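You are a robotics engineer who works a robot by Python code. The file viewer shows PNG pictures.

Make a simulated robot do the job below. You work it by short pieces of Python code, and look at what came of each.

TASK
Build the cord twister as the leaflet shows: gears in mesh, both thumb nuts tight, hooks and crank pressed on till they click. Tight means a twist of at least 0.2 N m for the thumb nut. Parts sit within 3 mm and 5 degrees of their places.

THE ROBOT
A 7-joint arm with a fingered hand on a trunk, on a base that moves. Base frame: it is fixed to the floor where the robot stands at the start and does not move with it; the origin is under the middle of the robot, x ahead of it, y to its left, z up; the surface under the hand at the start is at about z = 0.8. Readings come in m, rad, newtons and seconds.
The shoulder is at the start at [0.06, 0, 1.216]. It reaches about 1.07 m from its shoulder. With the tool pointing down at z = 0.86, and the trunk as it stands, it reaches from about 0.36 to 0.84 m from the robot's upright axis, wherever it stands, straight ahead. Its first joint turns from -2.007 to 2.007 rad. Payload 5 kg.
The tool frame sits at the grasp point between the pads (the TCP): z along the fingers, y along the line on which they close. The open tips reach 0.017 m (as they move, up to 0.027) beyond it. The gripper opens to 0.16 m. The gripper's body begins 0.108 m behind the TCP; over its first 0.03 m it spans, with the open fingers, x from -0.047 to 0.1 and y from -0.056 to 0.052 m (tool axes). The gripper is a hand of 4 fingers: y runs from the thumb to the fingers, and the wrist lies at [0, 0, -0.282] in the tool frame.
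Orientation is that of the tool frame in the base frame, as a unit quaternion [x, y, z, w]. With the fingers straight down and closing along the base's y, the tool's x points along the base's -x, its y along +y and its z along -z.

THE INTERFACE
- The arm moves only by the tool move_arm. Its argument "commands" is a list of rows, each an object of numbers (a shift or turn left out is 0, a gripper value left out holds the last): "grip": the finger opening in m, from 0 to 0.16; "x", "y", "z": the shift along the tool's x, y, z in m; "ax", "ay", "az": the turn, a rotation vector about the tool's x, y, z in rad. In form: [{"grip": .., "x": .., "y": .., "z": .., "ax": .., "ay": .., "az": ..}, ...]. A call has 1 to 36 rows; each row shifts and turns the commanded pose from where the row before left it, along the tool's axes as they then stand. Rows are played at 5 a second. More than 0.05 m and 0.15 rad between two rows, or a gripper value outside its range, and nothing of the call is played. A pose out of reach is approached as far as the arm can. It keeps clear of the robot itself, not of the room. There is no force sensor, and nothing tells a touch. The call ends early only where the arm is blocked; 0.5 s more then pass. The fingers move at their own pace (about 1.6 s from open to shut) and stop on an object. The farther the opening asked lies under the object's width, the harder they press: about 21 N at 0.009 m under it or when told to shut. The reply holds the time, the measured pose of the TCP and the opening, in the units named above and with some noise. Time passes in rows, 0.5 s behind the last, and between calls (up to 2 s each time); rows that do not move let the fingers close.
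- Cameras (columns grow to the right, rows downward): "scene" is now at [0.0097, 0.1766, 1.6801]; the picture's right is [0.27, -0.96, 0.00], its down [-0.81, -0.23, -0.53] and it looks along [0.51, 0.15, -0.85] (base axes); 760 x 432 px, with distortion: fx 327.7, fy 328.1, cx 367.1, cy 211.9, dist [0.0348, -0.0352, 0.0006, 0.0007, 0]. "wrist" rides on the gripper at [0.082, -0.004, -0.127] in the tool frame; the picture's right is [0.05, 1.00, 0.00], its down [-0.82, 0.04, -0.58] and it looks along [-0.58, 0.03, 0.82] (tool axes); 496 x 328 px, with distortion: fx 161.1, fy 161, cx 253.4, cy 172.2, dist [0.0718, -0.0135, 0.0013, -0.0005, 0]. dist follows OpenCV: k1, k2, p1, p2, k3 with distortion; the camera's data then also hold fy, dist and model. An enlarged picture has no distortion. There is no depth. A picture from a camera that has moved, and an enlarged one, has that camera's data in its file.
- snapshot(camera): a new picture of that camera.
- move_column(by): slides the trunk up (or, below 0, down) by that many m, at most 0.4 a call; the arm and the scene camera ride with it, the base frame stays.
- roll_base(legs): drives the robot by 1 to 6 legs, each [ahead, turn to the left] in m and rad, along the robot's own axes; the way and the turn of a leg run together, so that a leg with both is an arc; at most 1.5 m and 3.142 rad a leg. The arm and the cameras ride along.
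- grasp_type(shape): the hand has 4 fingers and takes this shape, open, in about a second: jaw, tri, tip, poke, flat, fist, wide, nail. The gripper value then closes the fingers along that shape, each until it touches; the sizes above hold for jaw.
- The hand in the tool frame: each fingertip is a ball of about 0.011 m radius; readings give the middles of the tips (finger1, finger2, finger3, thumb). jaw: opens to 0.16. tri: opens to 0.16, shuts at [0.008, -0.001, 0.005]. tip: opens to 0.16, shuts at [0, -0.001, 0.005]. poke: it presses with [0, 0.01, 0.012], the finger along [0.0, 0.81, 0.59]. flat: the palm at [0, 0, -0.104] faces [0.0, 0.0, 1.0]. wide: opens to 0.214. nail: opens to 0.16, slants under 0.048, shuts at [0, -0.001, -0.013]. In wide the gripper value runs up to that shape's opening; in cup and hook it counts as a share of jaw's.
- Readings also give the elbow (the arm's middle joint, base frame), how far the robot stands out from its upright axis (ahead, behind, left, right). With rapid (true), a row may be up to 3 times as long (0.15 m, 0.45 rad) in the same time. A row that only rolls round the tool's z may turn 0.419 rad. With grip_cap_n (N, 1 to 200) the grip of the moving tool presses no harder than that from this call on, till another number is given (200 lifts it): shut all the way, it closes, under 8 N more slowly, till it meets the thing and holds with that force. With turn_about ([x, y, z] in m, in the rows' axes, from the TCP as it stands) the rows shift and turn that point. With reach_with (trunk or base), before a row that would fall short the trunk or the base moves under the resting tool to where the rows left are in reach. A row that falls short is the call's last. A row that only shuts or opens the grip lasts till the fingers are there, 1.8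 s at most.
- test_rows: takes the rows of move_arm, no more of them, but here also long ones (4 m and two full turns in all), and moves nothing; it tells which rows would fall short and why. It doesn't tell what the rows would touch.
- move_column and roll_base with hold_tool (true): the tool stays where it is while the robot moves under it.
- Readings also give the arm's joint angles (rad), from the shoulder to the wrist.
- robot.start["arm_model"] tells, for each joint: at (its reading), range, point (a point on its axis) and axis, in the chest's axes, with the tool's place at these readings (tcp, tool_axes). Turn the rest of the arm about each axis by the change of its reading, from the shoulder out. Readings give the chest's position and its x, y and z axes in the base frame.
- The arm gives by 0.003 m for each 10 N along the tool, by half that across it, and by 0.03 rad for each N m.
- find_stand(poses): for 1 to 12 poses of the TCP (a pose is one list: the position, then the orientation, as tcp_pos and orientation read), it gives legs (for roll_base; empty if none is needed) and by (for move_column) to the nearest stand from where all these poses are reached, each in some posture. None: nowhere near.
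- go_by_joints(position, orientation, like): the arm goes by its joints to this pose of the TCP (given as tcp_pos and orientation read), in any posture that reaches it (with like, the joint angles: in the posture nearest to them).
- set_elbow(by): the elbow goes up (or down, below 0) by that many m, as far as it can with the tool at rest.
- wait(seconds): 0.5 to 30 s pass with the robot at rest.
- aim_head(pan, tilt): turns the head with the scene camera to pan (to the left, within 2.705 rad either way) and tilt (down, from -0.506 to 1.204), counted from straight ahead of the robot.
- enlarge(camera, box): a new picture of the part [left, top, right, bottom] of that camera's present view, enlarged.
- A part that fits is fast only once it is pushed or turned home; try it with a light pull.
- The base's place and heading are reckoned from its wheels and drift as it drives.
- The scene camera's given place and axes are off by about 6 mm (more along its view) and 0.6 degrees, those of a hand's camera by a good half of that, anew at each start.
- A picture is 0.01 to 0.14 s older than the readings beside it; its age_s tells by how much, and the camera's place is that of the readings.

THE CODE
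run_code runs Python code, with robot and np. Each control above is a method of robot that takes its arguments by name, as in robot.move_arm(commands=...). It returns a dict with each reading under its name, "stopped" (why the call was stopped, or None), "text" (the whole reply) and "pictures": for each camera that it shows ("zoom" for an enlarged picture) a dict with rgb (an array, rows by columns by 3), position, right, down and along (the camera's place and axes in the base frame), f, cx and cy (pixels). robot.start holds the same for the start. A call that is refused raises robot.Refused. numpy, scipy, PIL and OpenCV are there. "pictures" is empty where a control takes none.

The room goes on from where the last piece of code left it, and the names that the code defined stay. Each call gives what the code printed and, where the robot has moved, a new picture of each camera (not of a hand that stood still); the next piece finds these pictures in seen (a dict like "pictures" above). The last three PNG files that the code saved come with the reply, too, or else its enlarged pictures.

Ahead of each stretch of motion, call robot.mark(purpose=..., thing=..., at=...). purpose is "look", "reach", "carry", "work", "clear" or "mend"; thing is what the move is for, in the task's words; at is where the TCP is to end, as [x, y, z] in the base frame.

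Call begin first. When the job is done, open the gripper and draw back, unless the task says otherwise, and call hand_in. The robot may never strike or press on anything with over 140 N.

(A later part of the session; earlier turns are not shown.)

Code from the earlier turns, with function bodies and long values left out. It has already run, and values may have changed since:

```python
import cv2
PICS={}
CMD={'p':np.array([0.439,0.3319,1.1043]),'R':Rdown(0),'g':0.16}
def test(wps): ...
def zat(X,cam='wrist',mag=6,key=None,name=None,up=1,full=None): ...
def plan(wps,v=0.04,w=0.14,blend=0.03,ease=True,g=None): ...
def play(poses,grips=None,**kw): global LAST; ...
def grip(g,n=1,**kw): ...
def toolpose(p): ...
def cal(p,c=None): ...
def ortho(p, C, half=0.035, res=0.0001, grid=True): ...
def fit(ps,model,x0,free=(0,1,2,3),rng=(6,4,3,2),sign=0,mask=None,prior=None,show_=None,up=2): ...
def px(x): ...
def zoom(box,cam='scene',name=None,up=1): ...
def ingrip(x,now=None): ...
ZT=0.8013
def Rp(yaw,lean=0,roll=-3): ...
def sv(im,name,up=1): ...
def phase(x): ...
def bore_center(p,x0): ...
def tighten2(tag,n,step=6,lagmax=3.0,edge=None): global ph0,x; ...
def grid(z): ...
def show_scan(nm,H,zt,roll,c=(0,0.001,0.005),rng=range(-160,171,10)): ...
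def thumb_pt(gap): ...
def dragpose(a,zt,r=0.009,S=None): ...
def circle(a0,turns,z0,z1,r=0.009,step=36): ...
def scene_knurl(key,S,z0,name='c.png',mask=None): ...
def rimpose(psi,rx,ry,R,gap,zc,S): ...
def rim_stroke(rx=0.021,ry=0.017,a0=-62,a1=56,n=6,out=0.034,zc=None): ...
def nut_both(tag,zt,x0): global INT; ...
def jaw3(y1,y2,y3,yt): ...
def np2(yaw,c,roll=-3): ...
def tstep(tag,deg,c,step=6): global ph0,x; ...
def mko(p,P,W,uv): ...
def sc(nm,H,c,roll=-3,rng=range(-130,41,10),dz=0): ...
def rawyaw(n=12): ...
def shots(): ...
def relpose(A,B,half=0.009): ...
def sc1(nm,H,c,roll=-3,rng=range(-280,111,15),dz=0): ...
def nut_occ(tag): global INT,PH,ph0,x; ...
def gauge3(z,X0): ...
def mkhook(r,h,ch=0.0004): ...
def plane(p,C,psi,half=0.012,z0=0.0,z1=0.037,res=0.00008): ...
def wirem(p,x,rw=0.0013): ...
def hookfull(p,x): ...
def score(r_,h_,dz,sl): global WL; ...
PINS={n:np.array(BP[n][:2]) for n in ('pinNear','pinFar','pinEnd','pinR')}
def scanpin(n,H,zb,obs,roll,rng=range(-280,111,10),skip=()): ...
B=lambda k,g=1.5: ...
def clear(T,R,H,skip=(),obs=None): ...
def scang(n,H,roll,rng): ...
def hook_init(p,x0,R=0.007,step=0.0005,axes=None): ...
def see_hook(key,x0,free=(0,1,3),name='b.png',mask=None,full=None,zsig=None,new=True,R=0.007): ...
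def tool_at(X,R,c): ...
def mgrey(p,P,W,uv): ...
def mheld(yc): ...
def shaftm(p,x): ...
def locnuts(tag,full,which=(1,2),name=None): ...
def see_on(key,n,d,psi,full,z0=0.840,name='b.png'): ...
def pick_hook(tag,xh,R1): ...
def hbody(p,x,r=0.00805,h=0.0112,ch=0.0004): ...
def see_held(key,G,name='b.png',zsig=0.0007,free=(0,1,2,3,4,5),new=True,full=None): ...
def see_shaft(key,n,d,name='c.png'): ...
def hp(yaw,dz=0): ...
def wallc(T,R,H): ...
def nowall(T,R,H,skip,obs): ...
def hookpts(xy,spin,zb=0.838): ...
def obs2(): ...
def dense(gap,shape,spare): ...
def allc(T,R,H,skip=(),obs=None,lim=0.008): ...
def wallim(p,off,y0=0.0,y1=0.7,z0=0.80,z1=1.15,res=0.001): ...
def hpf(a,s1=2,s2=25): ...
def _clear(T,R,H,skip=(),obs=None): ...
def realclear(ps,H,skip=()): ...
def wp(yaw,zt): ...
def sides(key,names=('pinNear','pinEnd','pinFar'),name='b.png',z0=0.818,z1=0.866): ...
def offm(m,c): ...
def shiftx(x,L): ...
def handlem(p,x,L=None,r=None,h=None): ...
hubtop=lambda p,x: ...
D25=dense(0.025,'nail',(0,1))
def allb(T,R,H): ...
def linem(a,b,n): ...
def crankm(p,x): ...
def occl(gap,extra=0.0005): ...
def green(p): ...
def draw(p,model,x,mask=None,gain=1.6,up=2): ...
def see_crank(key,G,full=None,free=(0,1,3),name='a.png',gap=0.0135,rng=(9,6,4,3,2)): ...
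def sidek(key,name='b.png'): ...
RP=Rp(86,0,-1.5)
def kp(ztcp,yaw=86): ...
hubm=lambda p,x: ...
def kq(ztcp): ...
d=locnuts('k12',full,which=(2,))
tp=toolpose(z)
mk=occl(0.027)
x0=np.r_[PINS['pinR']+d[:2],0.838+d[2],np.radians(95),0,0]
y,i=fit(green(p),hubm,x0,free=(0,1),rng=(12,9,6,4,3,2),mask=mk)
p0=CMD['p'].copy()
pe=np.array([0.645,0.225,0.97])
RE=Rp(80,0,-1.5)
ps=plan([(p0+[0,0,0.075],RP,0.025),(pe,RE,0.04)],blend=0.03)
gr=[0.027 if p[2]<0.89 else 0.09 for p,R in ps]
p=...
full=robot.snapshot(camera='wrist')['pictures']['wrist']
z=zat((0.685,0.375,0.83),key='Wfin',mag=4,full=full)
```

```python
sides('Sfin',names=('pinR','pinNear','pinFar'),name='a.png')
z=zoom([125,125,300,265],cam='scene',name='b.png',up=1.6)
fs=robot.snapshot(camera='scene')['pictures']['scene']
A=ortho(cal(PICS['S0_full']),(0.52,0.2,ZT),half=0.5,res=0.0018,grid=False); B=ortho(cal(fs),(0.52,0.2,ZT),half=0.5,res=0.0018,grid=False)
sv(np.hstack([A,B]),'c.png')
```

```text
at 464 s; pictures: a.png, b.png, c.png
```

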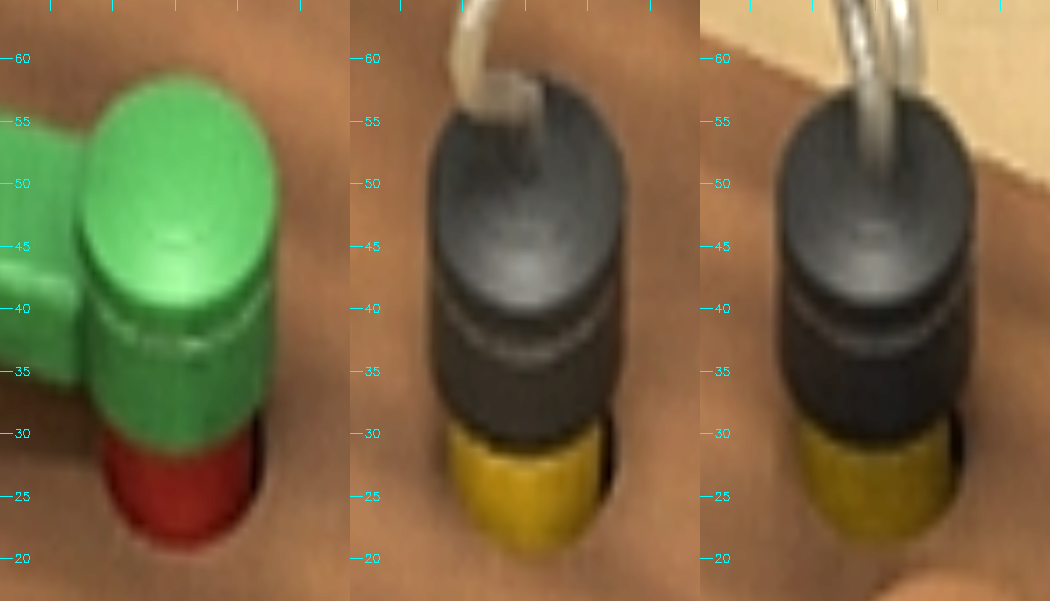

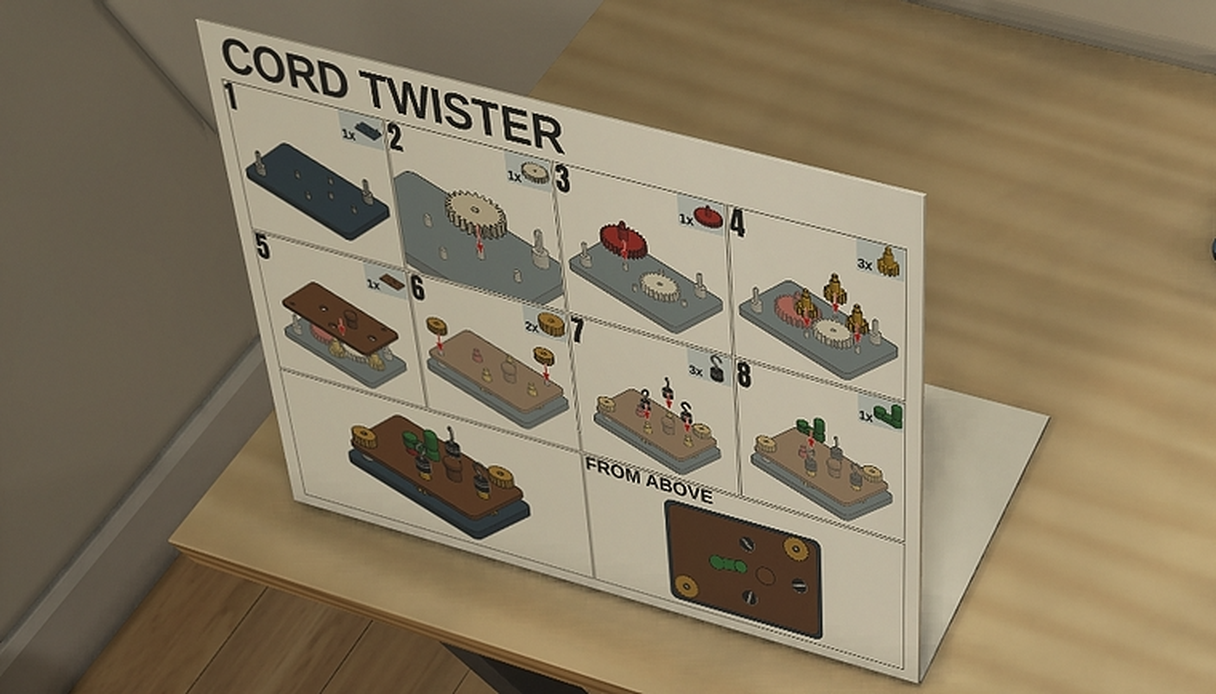

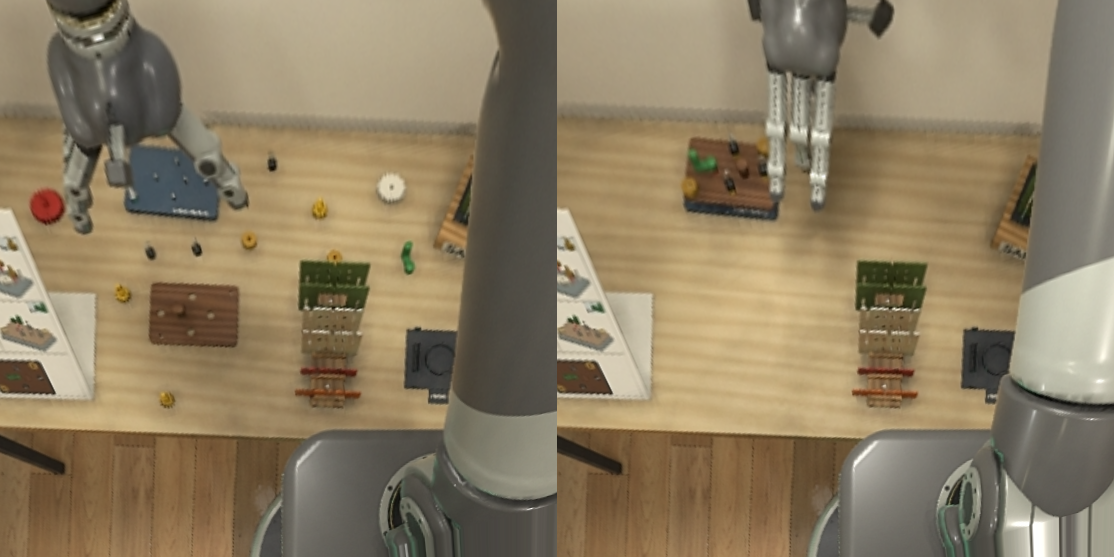

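Request:
hand_in()

```text
Handed in.
```

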